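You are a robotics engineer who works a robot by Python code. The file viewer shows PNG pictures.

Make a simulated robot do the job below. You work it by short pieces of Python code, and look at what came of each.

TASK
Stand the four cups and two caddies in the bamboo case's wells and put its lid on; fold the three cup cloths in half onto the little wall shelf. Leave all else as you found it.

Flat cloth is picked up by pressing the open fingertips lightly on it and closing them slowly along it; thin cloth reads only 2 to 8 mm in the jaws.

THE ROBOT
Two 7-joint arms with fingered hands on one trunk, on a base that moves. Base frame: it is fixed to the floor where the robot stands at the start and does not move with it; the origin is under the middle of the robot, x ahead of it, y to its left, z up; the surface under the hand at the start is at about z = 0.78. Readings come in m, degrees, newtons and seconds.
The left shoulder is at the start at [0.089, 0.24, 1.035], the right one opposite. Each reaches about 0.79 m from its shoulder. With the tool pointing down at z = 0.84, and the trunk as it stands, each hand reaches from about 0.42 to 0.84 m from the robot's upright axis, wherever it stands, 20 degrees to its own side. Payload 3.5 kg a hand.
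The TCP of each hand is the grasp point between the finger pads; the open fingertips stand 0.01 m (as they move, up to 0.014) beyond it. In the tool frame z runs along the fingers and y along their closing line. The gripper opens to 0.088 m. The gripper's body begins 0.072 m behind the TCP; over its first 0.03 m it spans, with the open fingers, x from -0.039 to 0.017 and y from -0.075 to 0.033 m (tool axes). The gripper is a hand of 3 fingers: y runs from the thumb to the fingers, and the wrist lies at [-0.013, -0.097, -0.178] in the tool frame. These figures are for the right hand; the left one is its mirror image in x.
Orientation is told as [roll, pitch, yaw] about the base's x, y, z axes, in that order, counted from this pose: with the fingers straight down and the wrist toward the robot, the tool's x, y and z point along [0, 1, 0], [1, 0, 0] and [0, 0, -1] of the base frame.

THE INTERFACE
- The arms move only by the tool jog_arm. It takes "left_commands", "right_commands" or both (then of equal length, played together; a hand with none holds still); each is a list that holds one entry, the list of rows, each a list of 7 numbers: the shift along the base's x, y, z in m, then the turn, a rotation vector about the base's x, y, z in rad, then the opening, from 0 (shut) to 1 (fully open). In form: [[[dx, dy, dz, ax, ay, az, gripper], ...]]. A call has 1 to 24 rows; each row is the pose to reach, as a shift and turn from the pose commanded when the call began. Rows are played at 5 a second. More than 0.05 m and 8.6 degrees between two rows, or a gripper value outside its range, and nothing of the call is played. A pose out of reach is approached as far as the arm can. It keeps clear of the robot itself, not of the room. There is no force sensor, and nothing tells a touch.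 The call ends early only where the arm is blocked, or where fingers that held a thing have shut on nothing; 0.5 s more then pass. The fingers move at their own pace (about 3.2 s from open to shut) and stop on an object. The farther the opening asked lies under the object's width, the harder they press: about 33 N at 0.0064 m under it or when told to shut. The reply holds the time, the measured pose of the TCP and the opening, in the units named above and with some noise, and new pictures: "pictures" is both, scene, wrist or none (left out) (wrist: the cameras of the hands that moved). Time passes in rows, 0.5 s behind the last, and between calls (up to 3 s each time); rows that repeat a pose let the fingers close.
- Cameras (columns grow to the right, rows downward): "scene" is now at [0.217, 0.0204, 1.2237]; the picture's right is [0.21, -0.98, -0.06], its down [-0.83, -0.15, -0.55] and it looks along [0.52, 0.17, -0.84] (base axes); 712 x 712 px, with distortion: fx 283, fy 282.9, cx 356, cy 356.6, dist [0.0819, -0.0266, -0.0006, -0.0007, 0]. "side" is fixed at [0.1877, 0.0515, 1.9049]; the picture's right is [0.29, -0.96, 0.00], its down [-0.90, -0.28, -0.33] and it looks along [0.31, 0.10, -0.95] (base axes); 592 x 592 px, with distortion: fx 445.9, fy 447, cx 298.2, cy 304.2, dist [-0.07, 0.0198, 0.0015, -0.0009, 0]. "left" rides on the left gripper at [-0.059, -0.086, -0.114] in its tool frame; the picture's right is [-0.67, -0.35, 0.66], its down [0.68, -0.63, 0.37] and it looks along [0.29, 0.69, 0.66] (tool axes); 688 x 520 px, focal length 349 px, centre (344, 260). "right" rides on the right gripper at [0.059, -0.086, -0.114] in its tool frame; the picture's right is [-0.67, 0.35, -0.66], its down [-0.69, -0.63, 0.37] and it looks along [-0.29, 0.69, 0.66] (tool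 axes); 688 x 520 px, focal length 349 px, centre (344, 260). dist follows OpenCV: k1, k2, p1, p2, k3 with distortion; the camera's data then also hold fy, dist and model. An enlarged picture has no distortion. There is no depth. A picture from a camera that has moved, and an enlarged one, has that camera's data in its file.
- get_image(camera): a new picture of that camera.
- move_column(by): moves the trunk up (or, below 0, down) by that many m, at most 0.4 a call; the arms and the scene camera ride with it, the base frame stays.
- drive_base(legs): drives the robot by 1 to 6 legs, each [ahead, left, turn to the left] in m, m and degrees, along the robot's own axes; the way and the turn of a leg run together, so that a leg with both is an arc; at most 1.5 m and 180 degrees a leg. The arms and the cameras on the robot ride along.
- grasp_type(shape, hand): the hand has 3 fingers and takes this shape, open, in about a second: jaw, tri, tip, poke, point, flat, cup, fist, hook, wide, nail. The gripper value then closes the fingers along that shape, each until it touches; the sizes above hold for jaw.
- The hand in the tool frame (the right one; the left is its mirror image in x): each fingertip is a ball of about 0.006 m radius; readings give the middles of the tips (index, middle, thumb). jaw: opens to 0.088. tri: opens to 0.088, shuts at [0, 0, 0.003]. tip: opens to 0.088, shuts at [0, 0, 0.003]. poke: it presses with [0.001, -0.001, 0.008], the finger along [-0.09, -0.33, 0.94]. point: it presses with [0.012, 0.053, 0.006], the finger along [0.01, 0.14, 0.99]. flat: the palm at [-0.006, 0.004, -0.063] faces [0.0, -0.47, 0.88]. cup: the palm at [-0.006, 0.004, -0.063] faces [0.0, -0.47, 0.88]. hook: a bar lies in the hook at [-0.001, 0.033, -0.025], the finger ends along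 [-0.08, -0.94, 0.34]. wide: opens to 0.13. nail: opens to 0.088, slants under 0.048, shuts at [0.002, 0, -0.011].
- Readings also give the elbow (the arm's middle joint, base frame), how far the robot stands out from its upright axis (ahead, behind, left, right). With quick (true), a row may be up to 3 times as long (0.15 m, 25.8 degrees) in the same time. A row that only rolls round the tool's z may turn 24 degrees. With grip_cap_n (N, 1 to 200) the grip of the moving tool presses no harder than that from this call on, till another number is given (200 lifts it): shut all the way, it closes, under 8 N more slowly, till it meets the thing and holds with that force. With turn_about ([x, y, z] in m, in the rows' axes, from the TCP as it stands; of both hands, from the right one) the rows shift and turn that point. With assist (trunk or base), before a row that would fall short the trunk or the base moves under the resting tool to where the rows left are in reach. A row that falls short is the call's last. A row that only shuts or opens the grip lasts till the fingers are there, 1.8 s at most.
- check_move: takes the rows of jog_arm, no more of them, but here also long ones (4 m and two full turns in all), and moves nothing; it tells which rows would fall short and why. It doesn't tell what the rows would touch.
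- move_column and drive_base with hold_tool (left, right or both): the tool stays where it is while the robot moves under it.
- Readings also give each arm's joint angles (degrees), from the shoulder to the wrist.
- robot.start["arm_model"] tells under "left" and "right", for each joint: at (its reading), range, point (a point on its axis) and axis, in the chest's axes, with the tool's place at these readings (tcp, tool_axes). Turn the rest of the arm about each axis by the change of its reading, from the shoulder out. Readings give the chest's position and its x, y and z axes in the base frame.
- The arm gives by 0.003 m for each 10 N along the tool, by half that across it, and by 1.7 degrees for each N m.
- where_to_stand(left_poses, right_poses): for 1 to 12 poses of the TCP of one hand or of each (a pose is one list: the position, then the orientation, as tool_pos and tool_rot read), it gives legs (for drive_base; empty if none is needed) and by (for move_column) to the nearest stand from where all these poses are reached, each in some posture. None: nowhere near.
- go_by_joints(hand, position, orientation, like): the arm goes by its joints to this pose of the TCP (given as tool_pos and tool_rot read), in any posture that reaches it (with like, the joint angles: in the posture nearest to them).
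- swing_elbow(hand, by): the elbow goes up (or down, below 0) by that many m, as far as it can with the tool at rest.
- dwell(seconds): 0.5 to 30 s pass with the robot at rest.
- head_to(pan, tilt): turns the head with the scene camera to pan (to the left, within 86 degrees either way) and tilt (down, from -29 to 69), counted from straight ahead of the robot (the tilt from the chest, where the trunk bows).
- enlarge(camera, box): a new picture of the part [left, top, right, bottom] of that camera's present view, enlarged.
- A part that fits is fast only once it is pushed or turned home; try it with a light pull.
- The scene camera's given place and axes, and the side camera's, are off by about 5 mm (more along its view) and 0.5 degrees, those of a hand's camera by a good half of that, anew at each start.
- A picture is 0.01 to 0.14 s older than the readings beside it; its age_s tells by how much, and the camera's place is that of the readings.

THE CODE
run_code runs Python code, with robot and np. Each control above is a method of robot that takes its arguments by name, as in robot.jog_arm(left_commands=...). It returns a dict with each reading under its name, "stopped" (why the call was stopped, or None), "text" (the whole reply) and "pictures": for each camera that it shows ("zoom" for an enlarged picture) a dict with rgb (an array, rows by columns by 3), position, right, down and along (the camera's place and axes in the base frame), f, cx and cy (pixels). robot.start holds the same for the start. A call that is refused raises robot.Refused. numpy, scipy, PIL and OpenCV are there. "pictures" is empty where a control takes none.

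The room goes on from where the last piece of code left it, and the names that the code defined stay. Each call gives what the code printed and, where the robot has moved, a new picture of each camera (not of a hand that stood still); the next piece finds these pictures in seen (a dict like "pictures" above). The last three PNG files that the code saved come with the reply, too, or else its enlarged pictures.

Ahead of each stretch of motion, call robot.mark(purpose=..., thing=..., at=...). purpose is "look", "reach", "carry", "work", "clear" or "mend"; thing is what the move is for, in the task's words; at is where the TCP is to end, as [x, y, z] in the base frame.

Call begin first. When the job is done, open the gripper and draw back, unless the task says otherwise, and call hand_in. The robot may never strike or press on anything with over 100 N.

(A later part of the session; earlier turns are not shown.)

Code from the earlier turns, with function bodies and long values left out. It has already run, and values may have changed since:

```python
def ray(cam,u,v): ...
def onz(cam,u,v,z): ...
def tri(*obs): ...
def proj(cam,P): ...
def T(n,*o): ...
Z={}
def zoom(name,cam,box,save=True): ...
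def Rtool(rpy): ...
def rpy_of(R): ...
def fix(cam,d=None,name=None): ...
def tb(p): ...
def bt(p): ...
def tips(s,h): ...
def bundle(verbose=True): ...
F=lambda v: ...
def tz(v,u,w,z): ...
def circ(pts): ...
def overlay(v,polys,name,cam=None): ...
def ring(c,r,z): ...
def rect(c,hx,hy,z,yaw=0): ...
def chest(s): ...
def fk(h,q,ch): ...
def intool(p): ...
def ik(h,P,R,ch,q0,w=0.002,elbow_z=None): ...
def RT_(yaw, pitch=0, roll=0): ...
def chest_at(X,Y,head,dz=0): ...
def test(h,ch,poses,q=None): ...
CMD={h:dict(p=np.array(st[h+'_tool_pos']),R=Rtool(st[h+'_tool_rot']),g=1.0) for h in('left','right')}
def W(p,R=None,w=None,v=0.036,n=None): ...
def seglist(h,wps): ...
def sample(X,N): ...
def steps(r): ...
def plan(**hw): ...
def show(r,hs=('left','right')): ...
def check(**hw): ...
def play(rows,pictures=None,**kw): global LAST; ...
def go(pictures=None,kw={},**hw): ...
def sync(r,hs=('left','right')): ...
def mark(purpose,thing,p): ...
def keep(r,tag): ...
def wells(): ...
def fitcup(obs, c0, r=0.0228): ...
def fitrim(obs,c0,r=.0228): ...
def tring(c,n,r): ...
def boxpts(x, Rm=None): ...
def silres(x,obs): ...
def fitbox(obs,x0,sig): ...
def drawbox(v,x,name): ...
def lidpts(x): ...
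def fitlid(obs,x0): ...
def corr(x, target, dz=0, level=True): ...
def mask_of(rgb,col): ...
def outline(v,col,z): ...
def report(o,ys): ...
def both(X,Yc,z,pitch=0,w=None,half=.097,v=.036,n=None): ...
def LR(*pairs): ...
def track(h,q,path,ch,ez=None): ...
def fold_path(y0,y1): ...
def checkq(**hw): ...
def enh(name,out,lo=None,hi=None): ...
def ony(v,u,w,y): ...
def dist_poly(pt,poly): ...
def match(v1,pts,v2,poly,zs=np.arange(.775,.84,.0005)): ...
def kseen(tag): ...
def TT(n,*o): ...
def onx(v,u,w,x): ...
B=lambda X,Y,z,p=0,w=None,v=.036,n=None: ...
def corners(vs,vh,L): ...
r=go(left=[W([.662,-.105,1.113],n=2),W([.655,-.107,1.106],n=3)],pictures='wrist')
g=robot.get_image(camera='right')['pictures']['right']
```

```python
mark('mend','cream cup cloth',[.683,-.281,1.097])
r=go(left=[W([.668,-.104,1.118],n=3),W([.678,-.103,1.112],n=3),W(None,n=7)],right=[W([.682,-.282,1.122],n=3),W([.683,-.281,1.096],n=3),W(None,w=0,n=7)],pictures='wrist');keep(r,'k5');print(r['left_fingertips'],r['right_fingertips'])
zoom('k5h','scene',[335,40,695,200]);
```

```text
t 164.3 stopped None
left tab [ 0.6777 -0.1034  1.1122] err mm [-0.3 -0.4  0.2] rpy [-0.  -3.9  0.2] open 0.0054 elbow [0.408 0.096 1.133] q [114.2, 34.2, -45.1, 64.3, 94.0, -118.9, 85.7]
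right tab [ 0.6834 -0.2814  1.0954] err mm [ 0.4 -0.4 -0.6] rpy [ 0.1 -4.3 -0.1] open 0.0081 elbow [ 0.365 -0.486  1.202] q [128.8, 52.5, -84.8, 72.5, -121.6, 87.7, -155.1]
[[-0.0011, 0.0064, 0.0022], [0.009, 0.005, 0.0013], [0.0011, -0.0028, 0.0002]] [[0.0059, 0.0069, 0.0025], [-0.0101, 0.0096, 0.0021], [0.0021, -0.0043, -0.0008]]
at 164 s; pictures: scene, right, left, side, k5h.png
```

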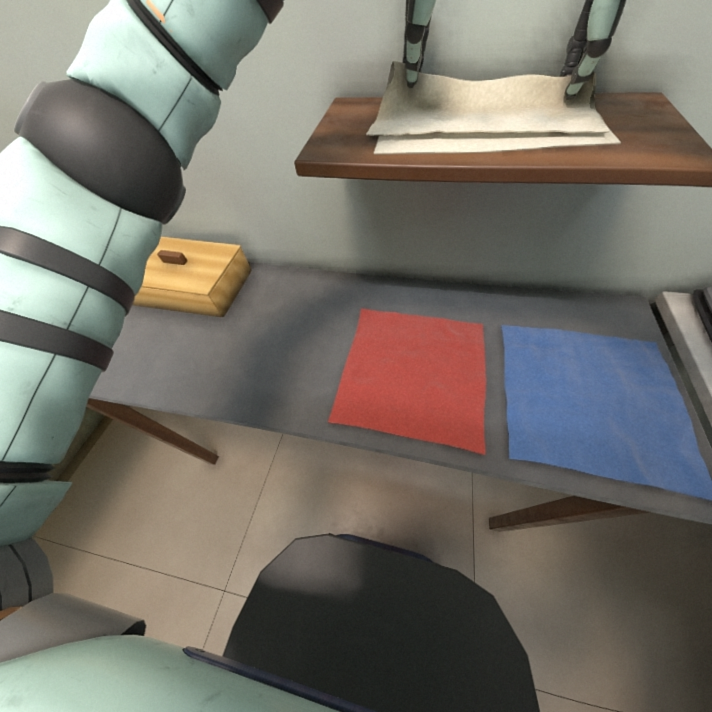

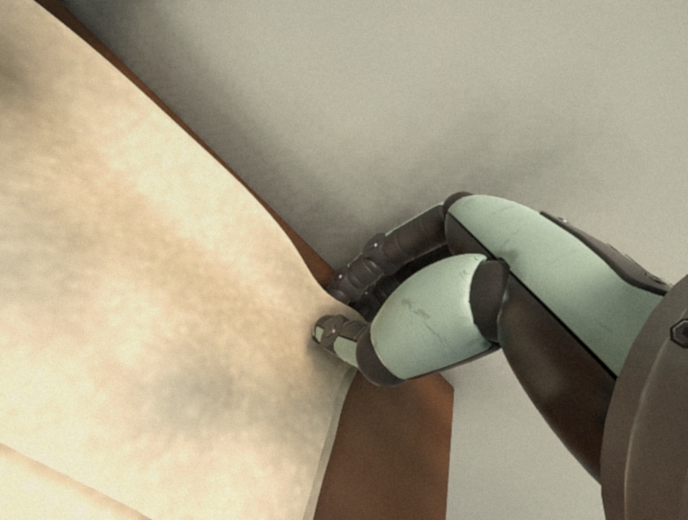

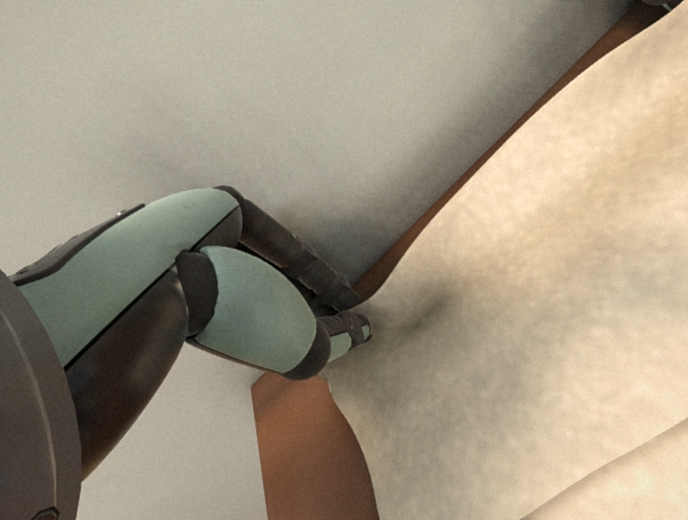

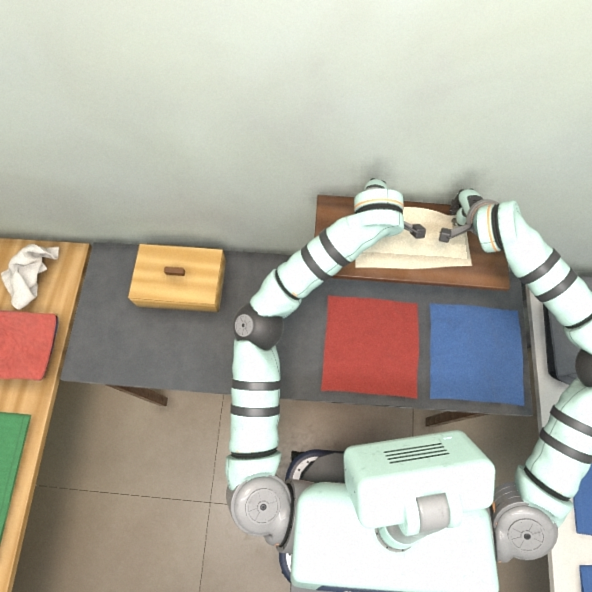

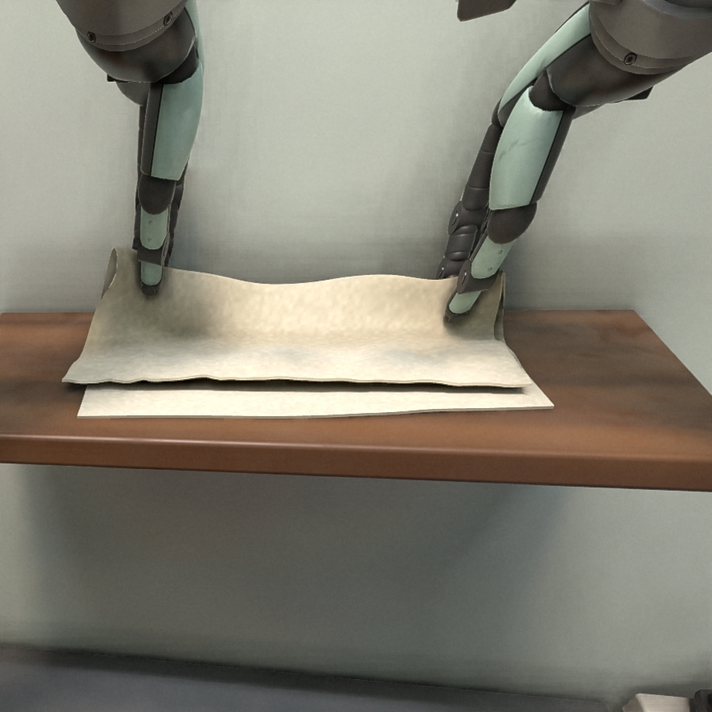

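```python
YS=-.192;H=.089
mark('mend','cream cup cloth',[.625,YS+H,1.185])
r=go(left=[W([.668,YS+H,1.135],n=3),W([.645,YS+H,1.166],n=3),W([.622,YS+H,1.188],n=3)],right=[W([.668,YS-H,1.128],n=3),W([.645,YS-H,1.16],n=3),W([.622,YS-H,1.18],n=3)],pictures='wrist');kseen('k6x');print(r['left_fingertips'],r['right_fingertips'])
zoom('k6s','side',[310,170,510,330]);zoom('k6h','scene',[335,20,695,200]);
```

```text
t 167.2 stopped None
left tab [ 0.6215 -0.1031  1.188 ] err mm [-0.5 -0.1  0. ] rpy [-0.  -3.9  0.2] open 0.0054 elbow [0.39  0.101 1.182] q [123.6, 37.8, -46.0, 67.5, 110.1, -132.4, 96.9]
right tab [ 0.6216 -0.2808  1.1803] err mm [-0.4  0.2  0.3] rpy [ 0.1 -4.3 -0.1] open 0.0016 elbow [ 0.332 -0.494  1.245] q [139.7, 56.4, -84.0, 76.1, -120.3, 100.1, -160.1]
[[-0.0011, 0.0064, 0.0022], [0.009, 0.005, 0.0013], [0.0011, -0.0028, 0.0002]] [[0.0038, 0.0062, 0.0025], [-0.0096, 0.0059, 0.0031], [-0.0016, -0.0013, -0.0001]]
at 167 s; pictures: scene, right, left, side, k6s.png, k6h.png
```

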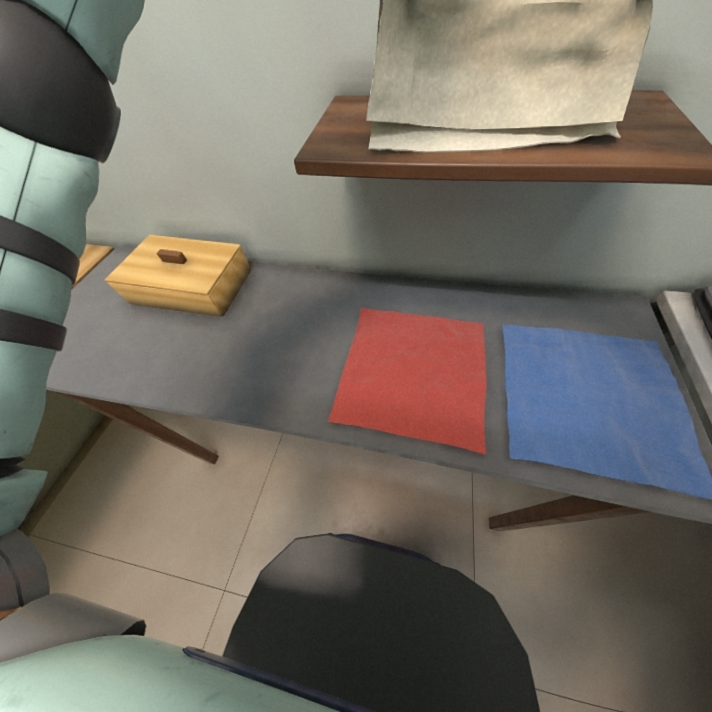

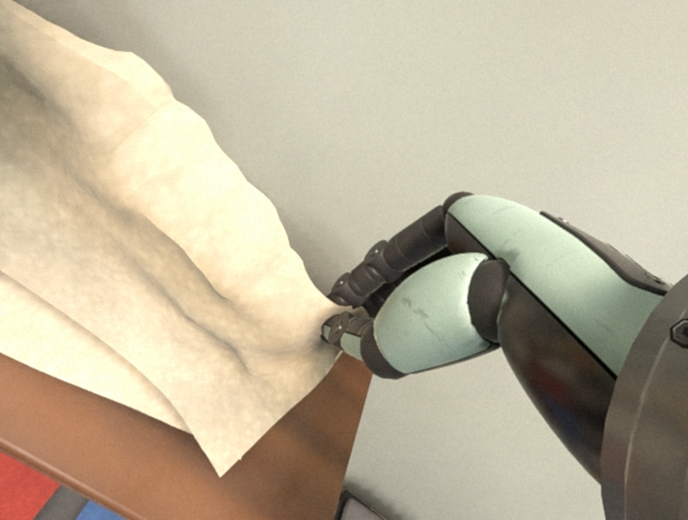

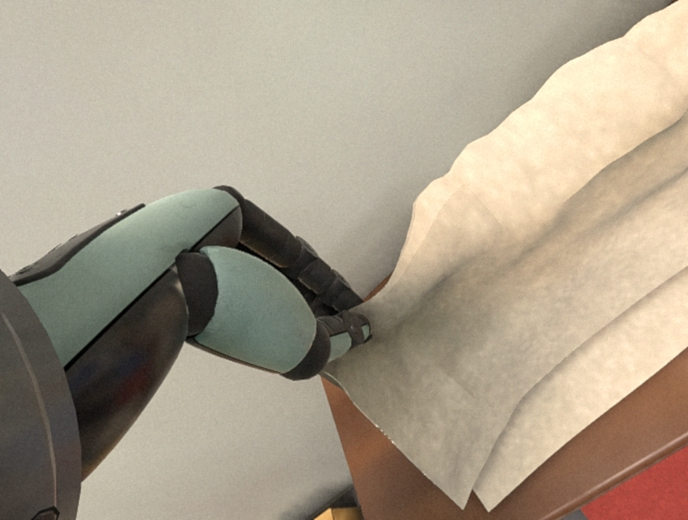

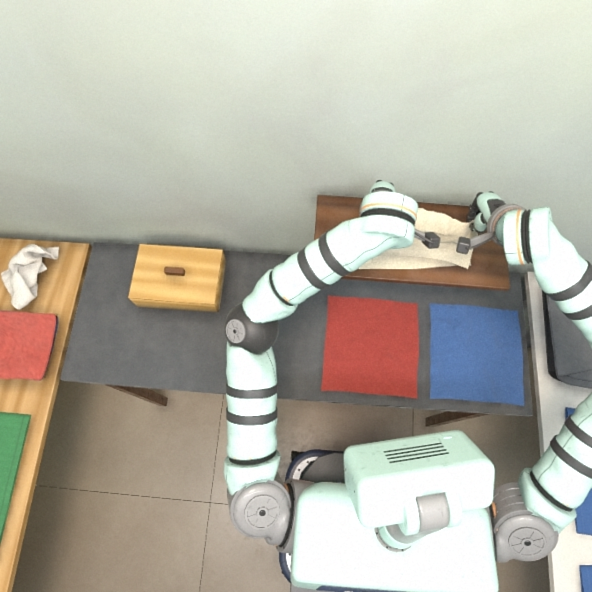

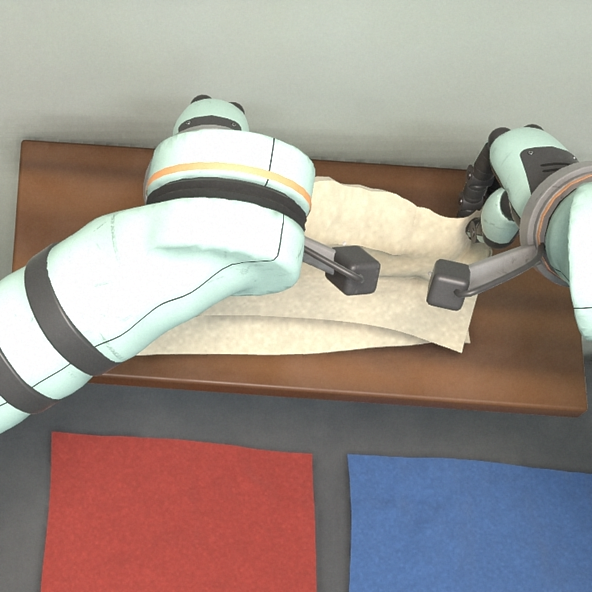

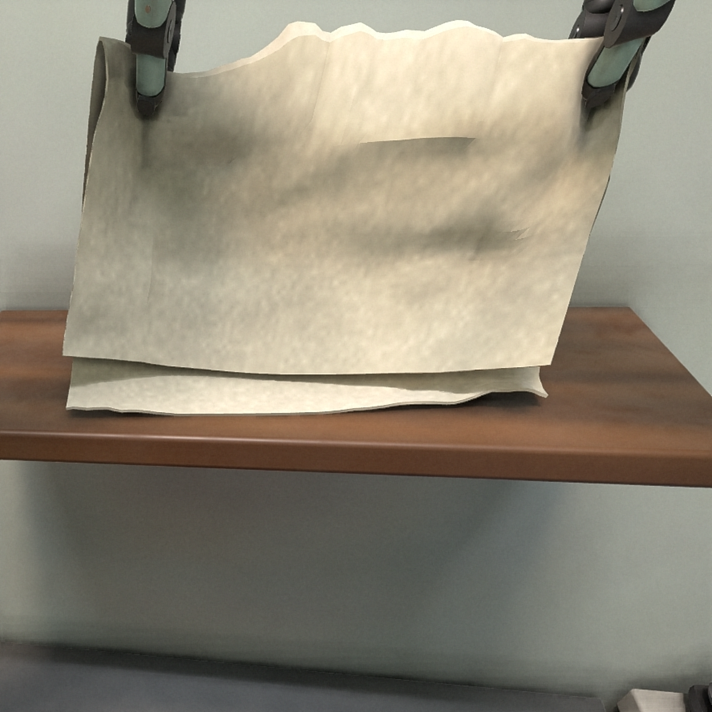

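```python
kseen('k6')
TT('top L',('k6h',62,355),('k6_left',465,508));TT('bot L',('k6h',66,408),('k6_left',489,512));TT('top R',('k6h',551,365),('k6_right',221,477),('k6s',462,353));TT('bot R',('k6h',548,397),('k6s',470,343))
TT('top mid',('k6h',310,374),('k6s',300,320));TT('bot mid',('k6h',290,413),('k6s',300,355))
print([tz('k6s',*q,1.083) for q in[(170,355),(300,355),(420,346)]])
```

```text
top L [ 0.5604 -0.073   1.1085] [0.0004, 0.0004]
bot L [ 0.5579 -0.0743  1.0863] [0.0003, 0.0003]
top R [ 0.5711 -0.2987  1.1039] [0.0011, 0.0009, 0.0008]
bot R [ 0.5872 -0.3115  1.0852] [0.0005, 0.0005]
top mid [ 0.5922 -0.1958  1.0907] [0.0021, 0.0021]
bot mid [ 0.5692 -0.1928  1.0829] [0.0026, 0.0026]
[array([ 0.5619, -0.1061,  1.083 ]), array([ 0.5693, -0.1955,  1.083 ]), array([ 0.583 , -0.2783,  1.083 ])]
at 167 s; pictures: none, as the robot has not moved
```

```python
yl,yr=-.100,-.285
mark('work','cream cup cloth',[.678,yl,1.115])
r=go(left=[W([.657,yl,1.188],n=4),W([.660,yl,1.166],n=3)],right=[W([.642,yr,1.181],n=4),W([.650,yr,1.16],n=3)],pictures='wrist');print(r['left_fingertips'],r['right_fingertips'])
zoom('k7s','side',[310,170,510,330]);zoom('k7h','scene',[335,20,695,200]);
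```

```text
t 169.1 stopped None
left tab [ 0.6598 -0.0994  1.166 ] err mm [-0.2  0.6  0. ] rpy [-0.  -3.9  0.2] open 0.0054 elbow [0.398 0.089 1.166] q [121.0, 34.6, -44.5, 60.2, 100.1, -124.9, 86.8]
right tab [ 0.6498 -0.2844  1.1606] err mm [-0.2  0.6  0.6] rpy [ 0.  -4.3 -0.1] open 0.0016 elbow [ 0.345 -0.487  1.232] q [136.4, 54.4, -84.2, 72.0, -120.3, 96.3, -160.8]
[[-0.0011, 0.0064, 0.0022], [0.009, 0.005, 0.0013], [0.0011, -0.0028, 0.0002]] [[0.0038, 0.0062, 0.0025], [-0.0096, 0.0059, 0.0031], [-0.0016, -0.0013, -0.0001]]
at 169 s; pictures: scene, right, left, side, k7s.png, k7h.png
```

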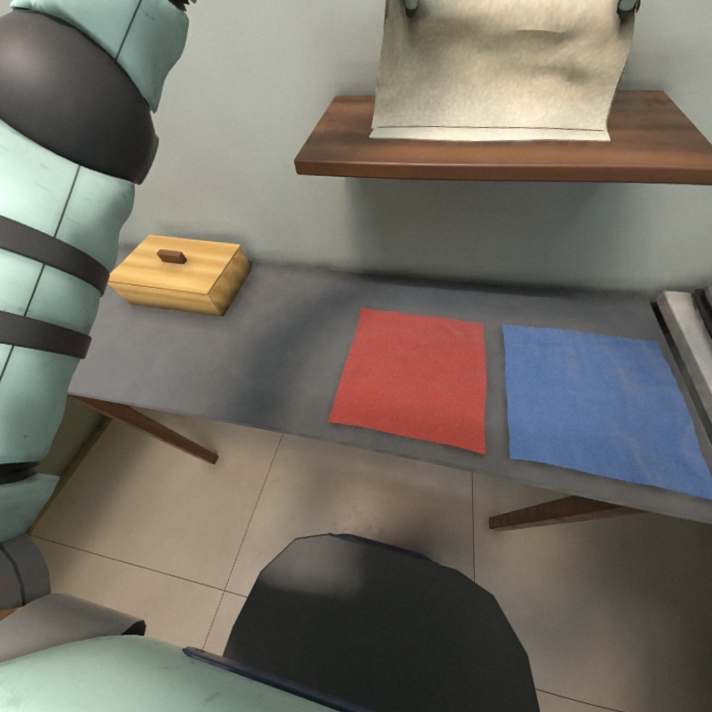

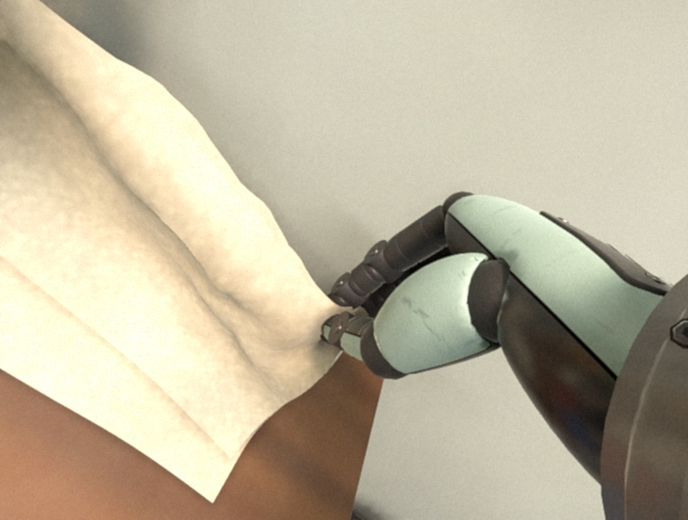

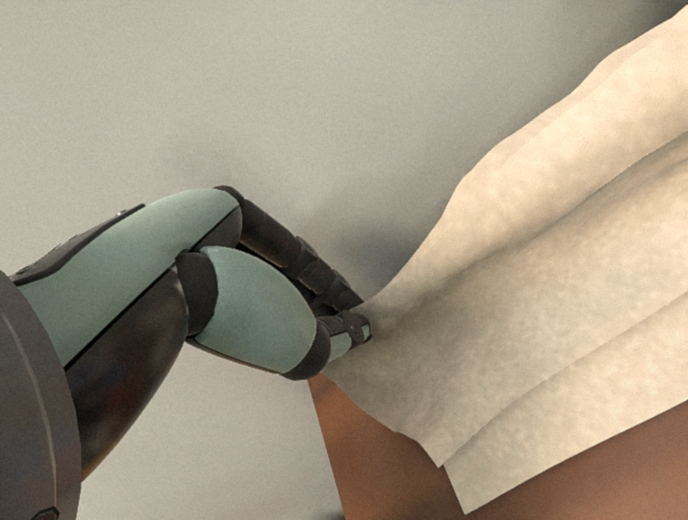

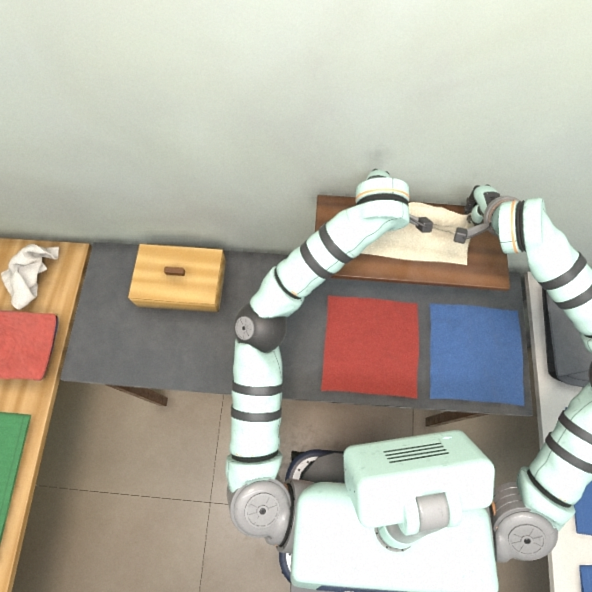

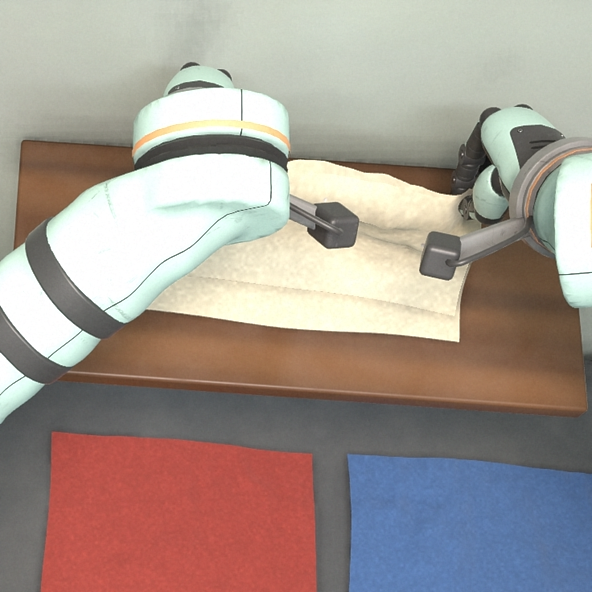

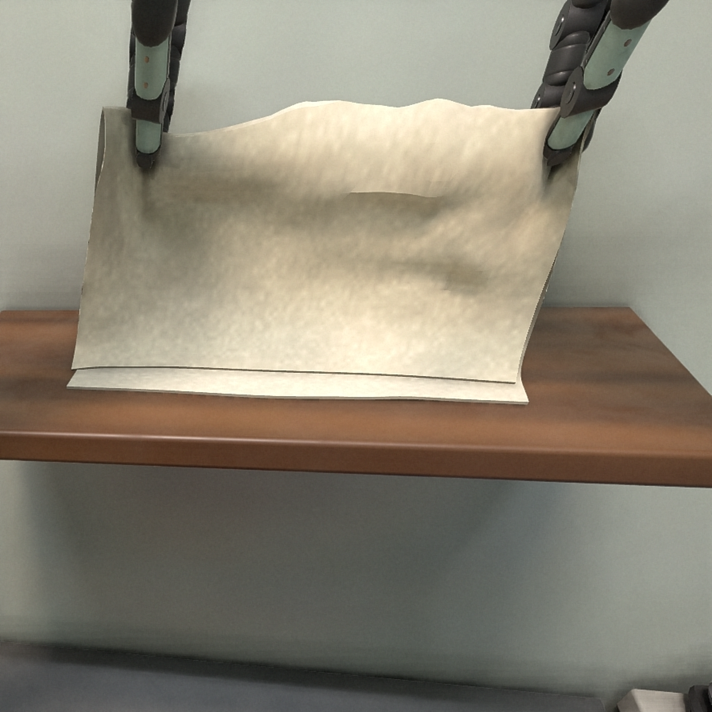

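```python
kseen('k7')
TT('top L',('k7h',71,369),('k7_left',440,467));TT('bot L',('k7h',66,387),('k7_left',466,514));TT('top R',('k7h',515,382),('k7_right',229,462));TT('bot R',('k7h',528,402),('k7_right',213,502))
r=go(left=[W([.652,yl,1.176],n=2),W([.634,yl,1.174],n=2),W([.637,yl,1.158],n=3)],right=[W([.643,yr,1.171],n=2),W([.626,yr,1.169],n=2),W([.629,yr,1.152],n=3)],pictures='wrist')
zoom('k8s','side',[310,170,510,330]);zoom('k8h','scene',[335,20,695,200]);
```

```text
top L [ 0.6197 -0.0651  1.0817] [0.0001, 0.0001]
bot L [ 0.5975 -0.0663  1.0808] [0.0002, 0.0002]
top R [ 0.6062 -0.3019  1.0847] [0.0015, 0.0015]
bot R [ 0.59   -0.3057  1.0821] [0.0011, 0.0011]
t 171.2 stopped None
left tab [ 0.637  -0.1001  1.1579] err mm [-0.  -0.1 -0.1] rpy [-0.  -3.9  0.2] open 0.0054 elbow [0.398 0.108 1.161] q [119.3, 38.0, -45.7, 69.6, 105.5, -128.5, 94.7]
right tab [ 0.6287 -0.2846  1.1525] err mm [-0.3  0.4  0.5] rpy [ 0.1 -4.3 -0.1] open 0.0016 elbow [ 0.337 -0.504  1.233] q [136.6, 57.9, -84.1, 79.9, -120.9, 96.9, -156.5]
at 171 s; pictures: scene, right, left, side, k8s.png, k8h.png
```

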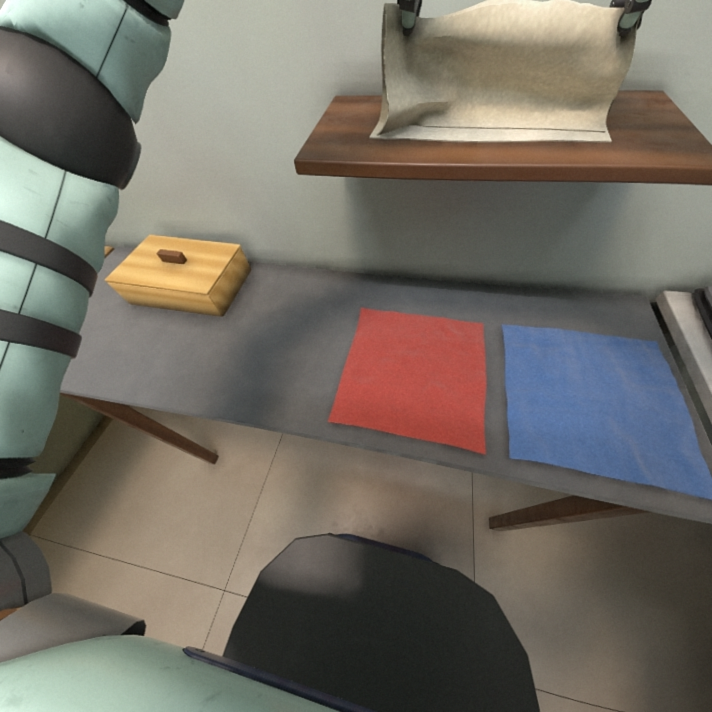

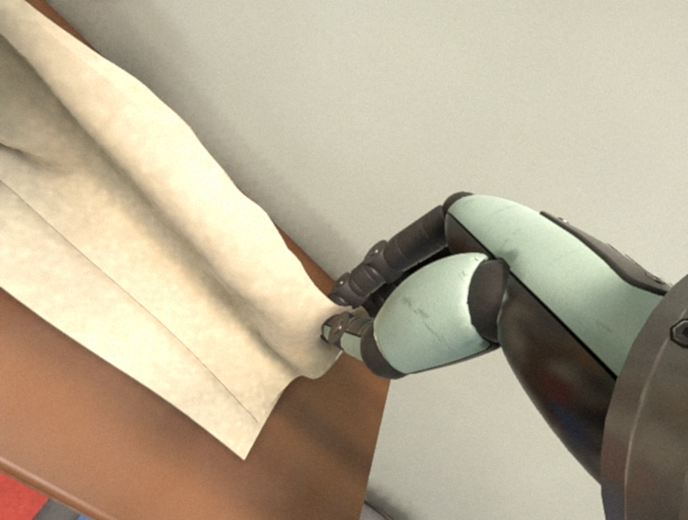

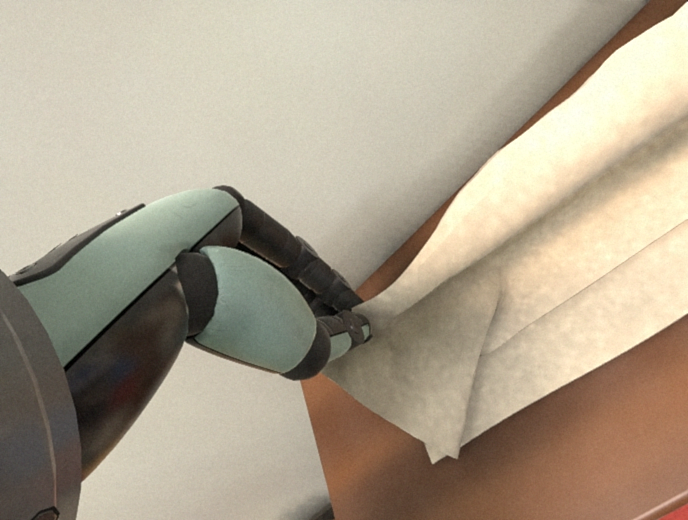

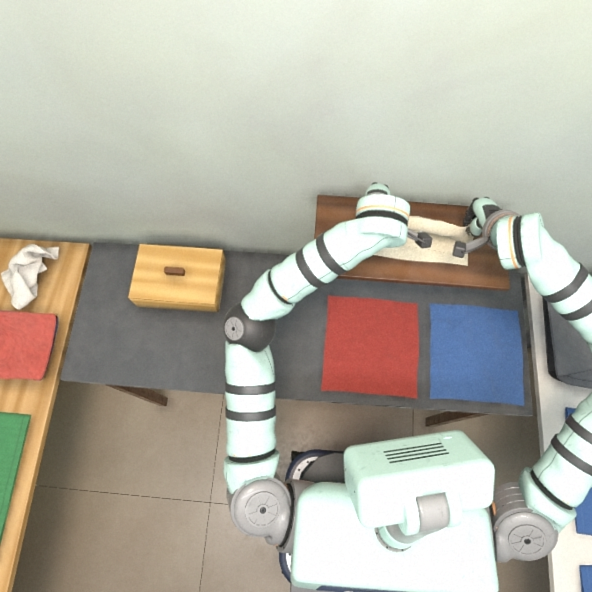

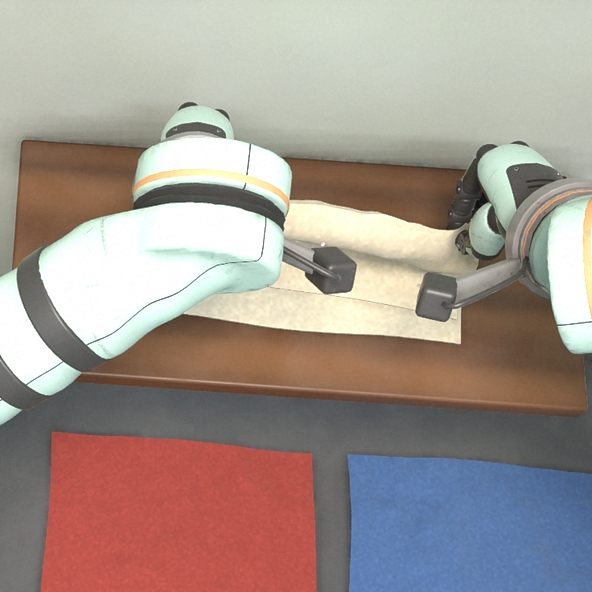

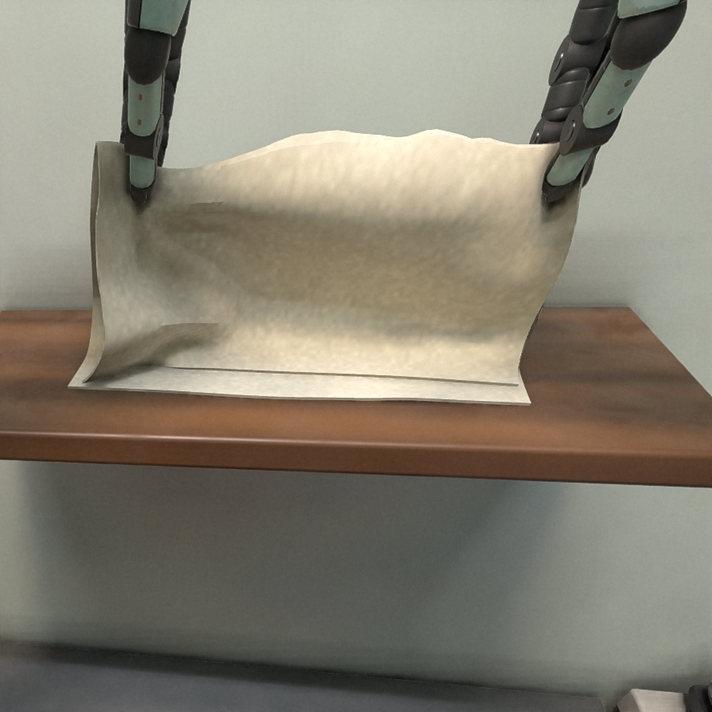

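```python
print(CMD)
print(H, yl, yr)
zoom('a','side',[310,170,510,330])
zoom('b','scene',[335,20,695,200])
```

```text
{'left': {'p': array([0.6433, 0.0436, 1.158 ]), 'R': array([[-0.2215,  0.9728,  0.068 ],
       [ 0.9751,  0.221 ,  0.0155],
       [ 0.    ,  0.0698, -0.9976]]), 'g': np.float64(0.0)}, 'right': {'p': array([ 0.6765, -0.1386,  1.152 ]), 'R': array([[-0.2215,  0.9728,  0.068 ],
       [ 0.9751,  0.221 ,  0.0155],
       [-0.    ,  0.0698, -0.9976]]), 'g': np.float64(0.0)}}
0.089 -0.1 -0.285
at 171 s; pictures: a.png, b.png
```

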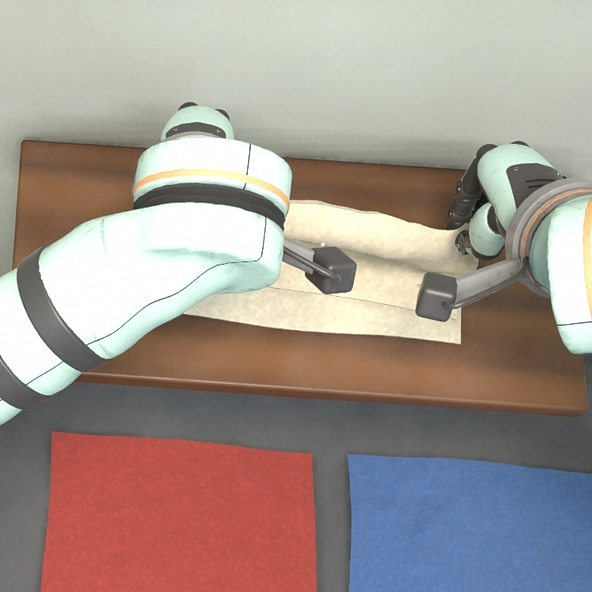

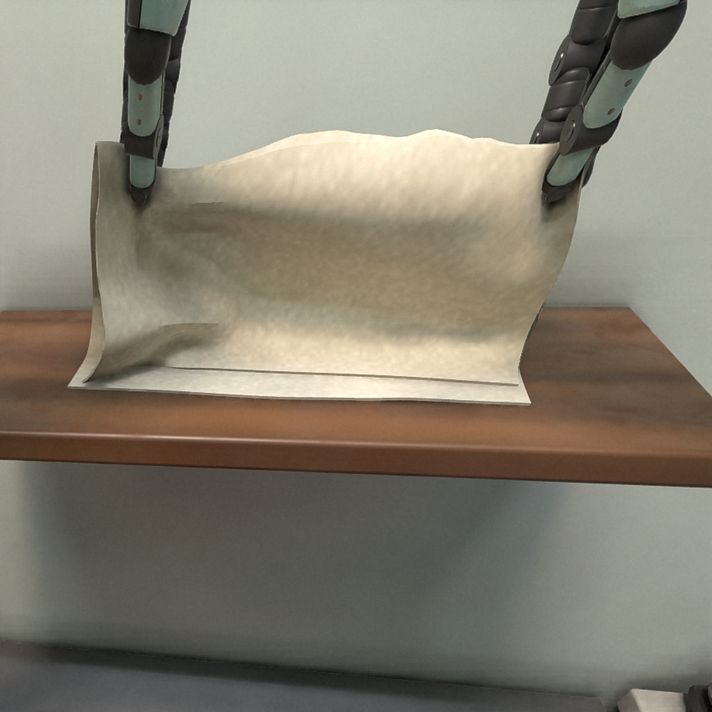

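```python
R4=RT_(0,4)
mark('work','cream cup cloth',[0.684,-0.19,1.107])
r=go(left=[W([0.660,yl,1.135],R4,None,0.012),W([0.684,yl,1.110],R4,None,0.012)],
     right=[W([0.655,yr,1.129],R4,None,0.012),W([0.682,yr,1.106],R4,None,0.012)])
show(r)
zoom('a','side',[310,170,510,330])
zoom('b','scene',[335,20,695,200])
```

```text
t 172.8 stopped None
left tab [ 0.6839 -0.1004  1.11  ] err mm [-0.1 -0.4  0. ] rpy [ 0.  -3.8  0.2] open 0.0054 elbow [0.408 0.095 1.132] q [114.3, 34.1, -45.1, 62.7, 93.1, -117.6, 83.8]
right tab [ 0.6815 -0.2847  1.1059] err mm [-0.5  0.3 -0.1] rpy [ 0.1 -4.2 -0.1] open 0.0016 elbow [ 0.363 -0.487  1.205] q [129.8, 52.8, -84.3, 71.6, -121.5, 89.1, -156.9]
t 172.8 stopped None
left tab [ 0.6839 -0.1004  1.11  ] err mm [-0.1 -0.4  0. ] rpy [ 0.  -3.8  0.2] open 0.0054 elbow [0.408 0.095 1.132] q [114.3, 34.1, -45.1, 62.7, 93.1, -117.6, 83.8]
right tab [ 0.6815 -0.2847  1.1059] err mm [-0.5  0.3 -0.1] rpy [ 0.1 -4.2 -0.1] open 0.0016 elbow [ 0.363 -0.487  1.205] q [129.8, 52.8, -84.3, 71.6, -121.5, 89.1, -156.9]
at 173 s; pictures: scene, right, left, side, a.png, b.png
```

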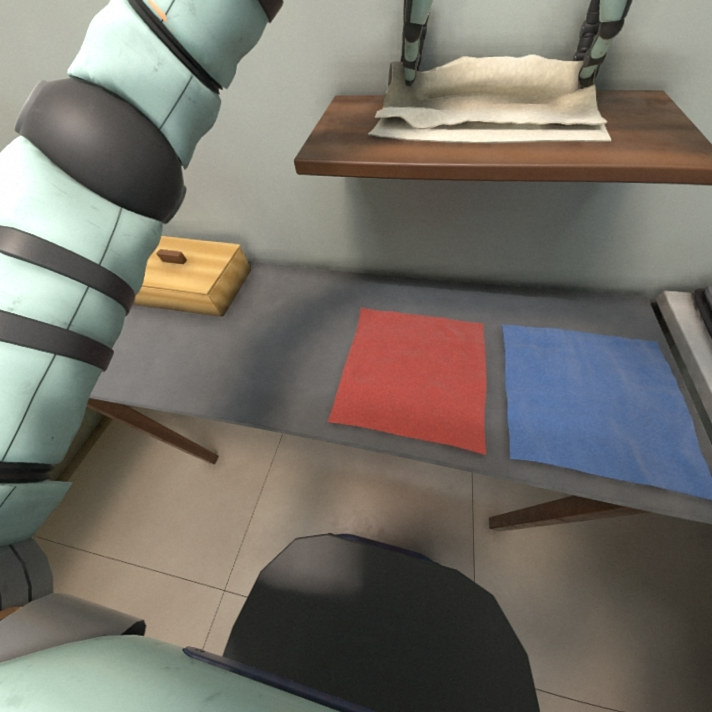

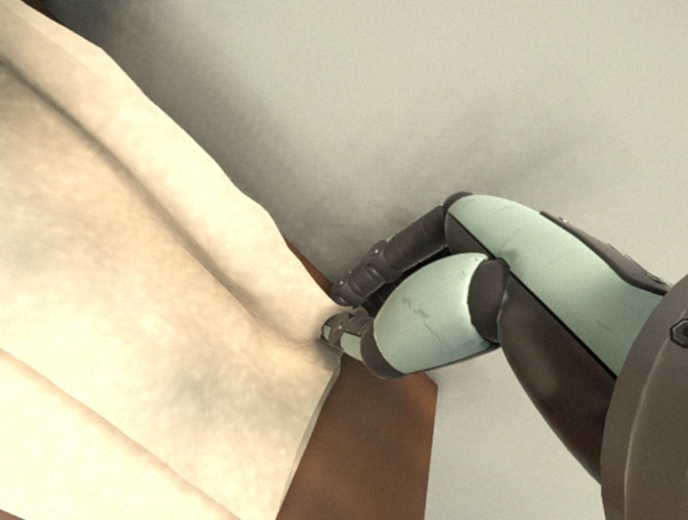

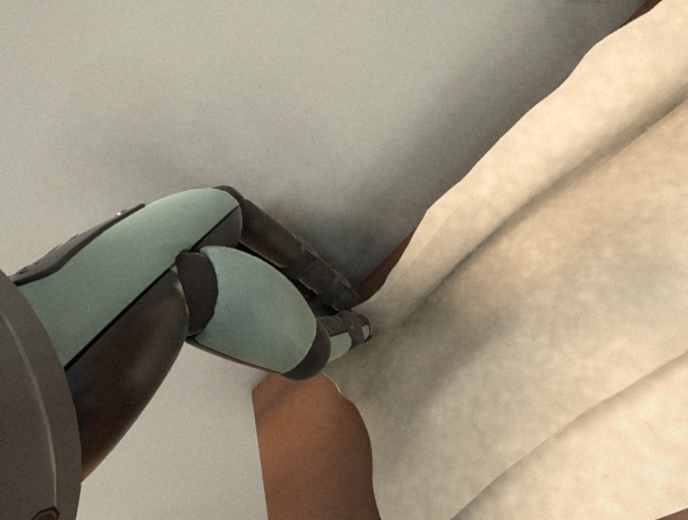

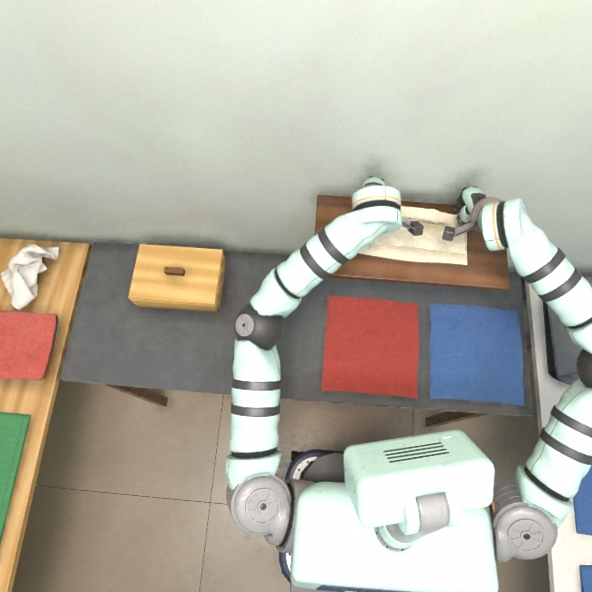

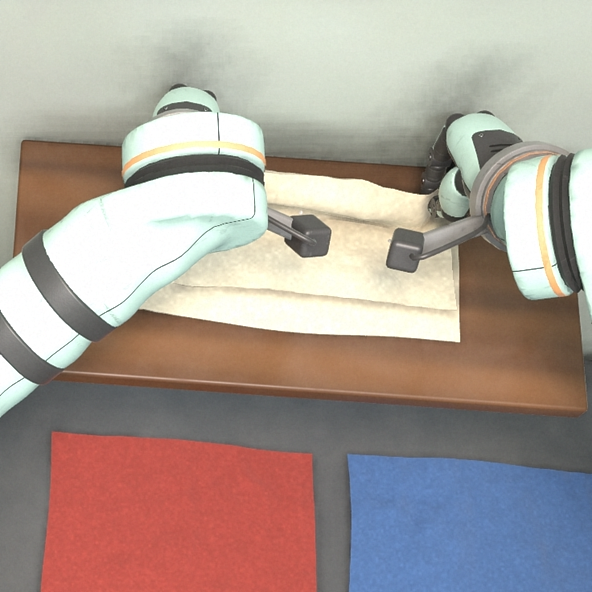

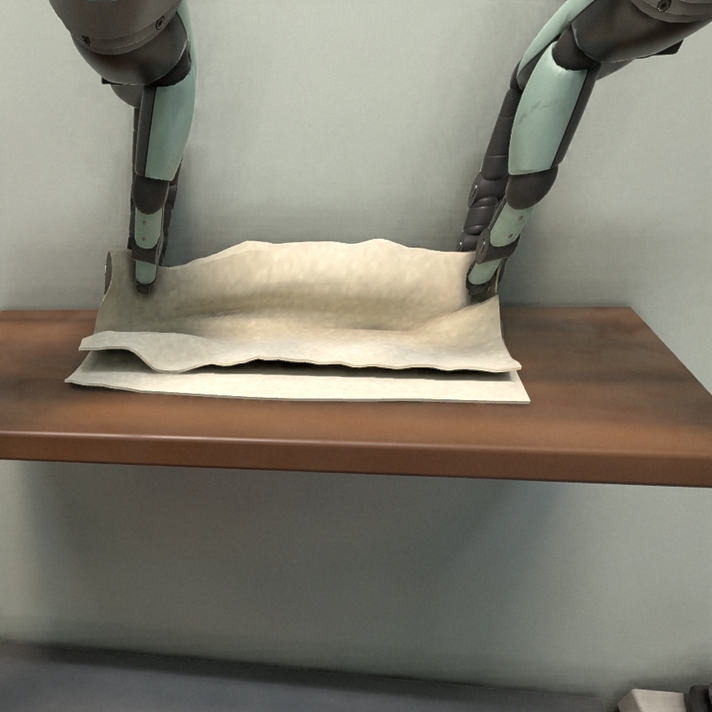

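```python
mark('clear','cream cup cloth',[0.62,-0.19,1.165])
r=go(left=[W([0.683,yl,1.110],R4,0.024,n=4),W([0.683,yl,1.135],R4,0.024,0.013),W([0.668,yl,1.160],R4,0.030,0.02),W([0.62,yl,1.17],R4,0.04,0.03)],
     right=[W([0.681,yr,1.106],R4,0.024,n=4),W([0.681,yr,1.133],R4,0.024,0.013),W([0.668,yr,1.160],R4,0.030,0.02),W([0.62,yr,1.17],R4,0.04,0.03)])
zoom('a','side',[310,170,510,330])
zoom('b','scene',[335,20,695,200])
```

```text
t 177.6 stopped None
left tab [ 0.6195 -0.1     1.1705] err mm [-0.5 -0.   0.5] rpy [-0.  -3.9  0.2] open 0.037 elbow [0.394 0.113 1.171] q [120.9, 39.4, -46.0, 72.2, 110.1, -132.1, 99.0]
right tab [ 0.6193 -0.285   1.1707] err mm [-0.7  0.   0.7] rpy [ 0.1 -4.3 -0.1] open 0.0402 elbow [ 0.329 -0.502  1.243] q [139.4, 58.0, -85.0, 79.0, -119.5, 98.6, -158.2]
at 178 s; pictures: scene, right, left, side, a.png, b.png
```

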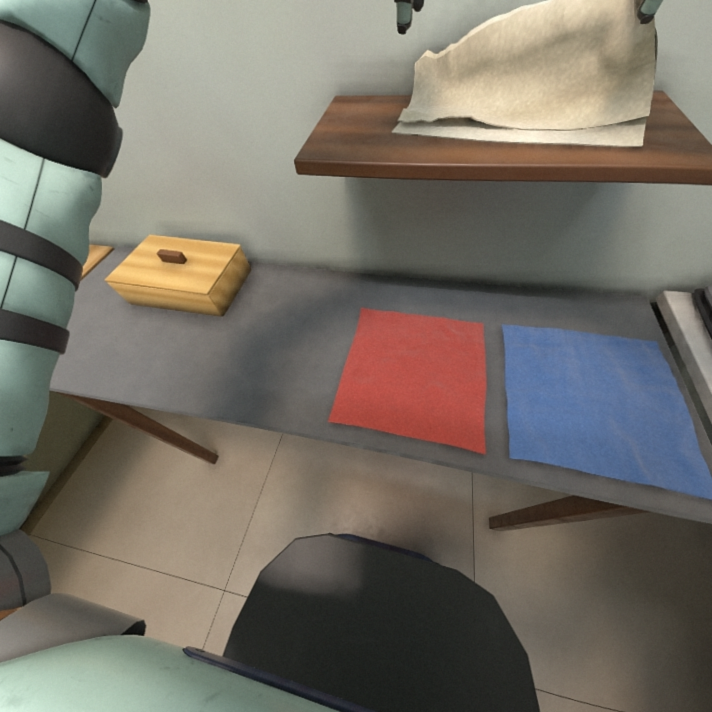

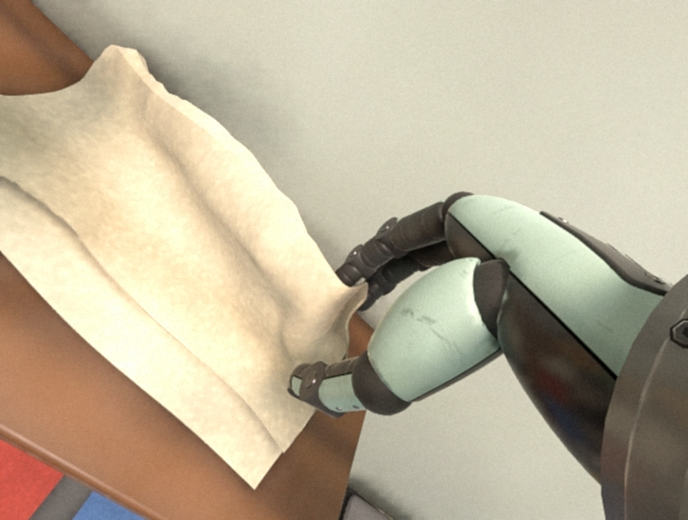

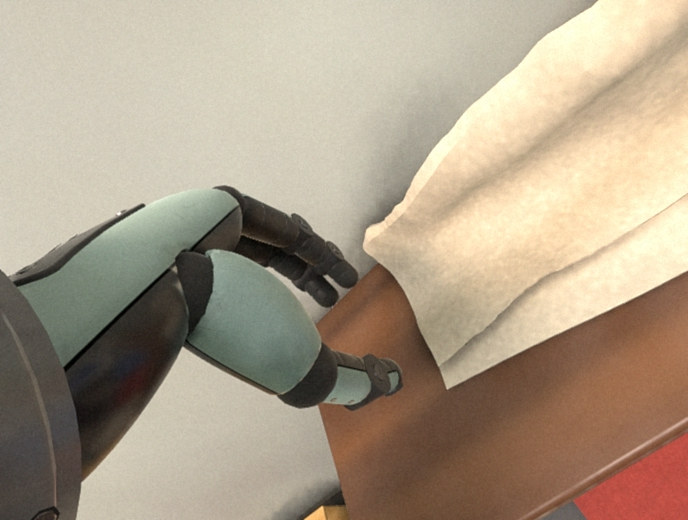

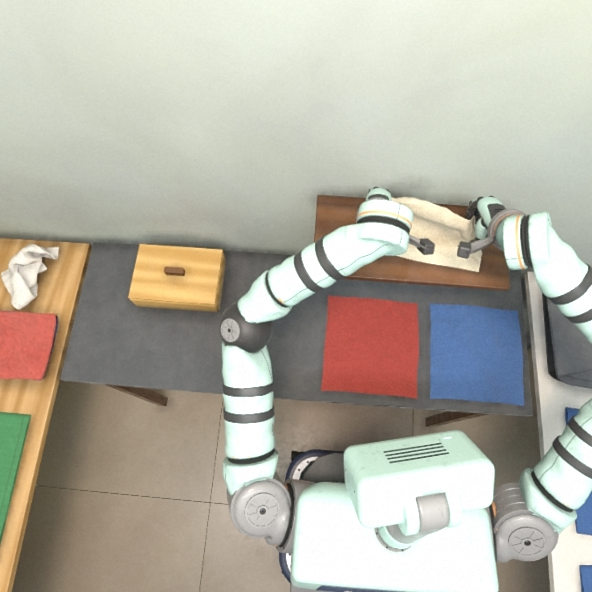

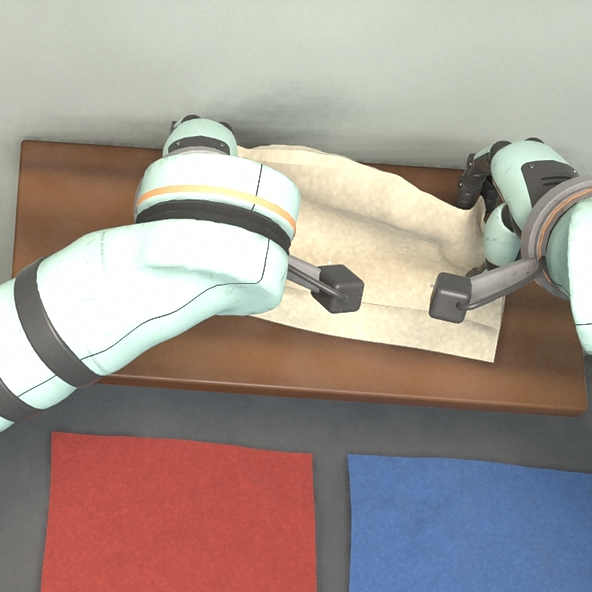

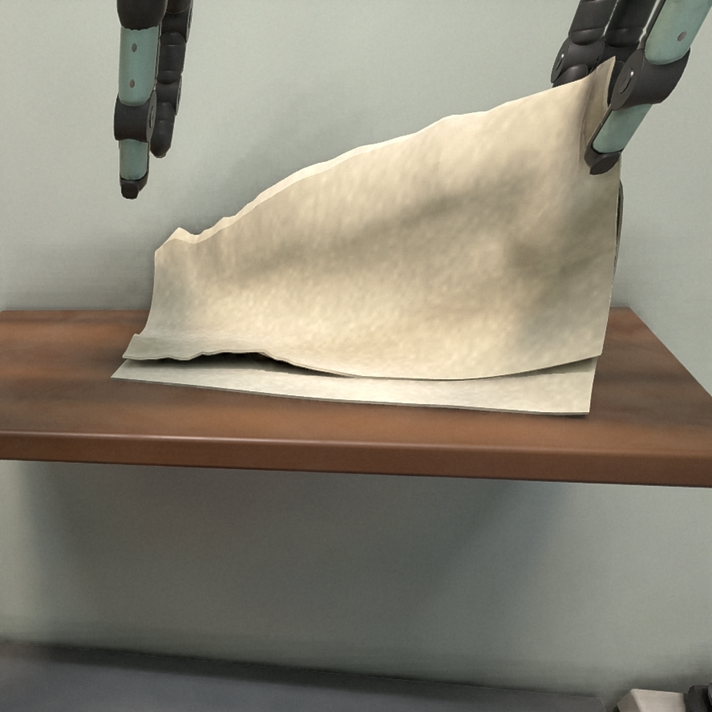

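```python
zoom('c','right',[270,210,430,370])
zoom('d','scene',[600,0,700,100])
zoom('e','side',[450,185,510,245])
```

```text
at 178 s; pictures: c.png, d.png, e.png
```

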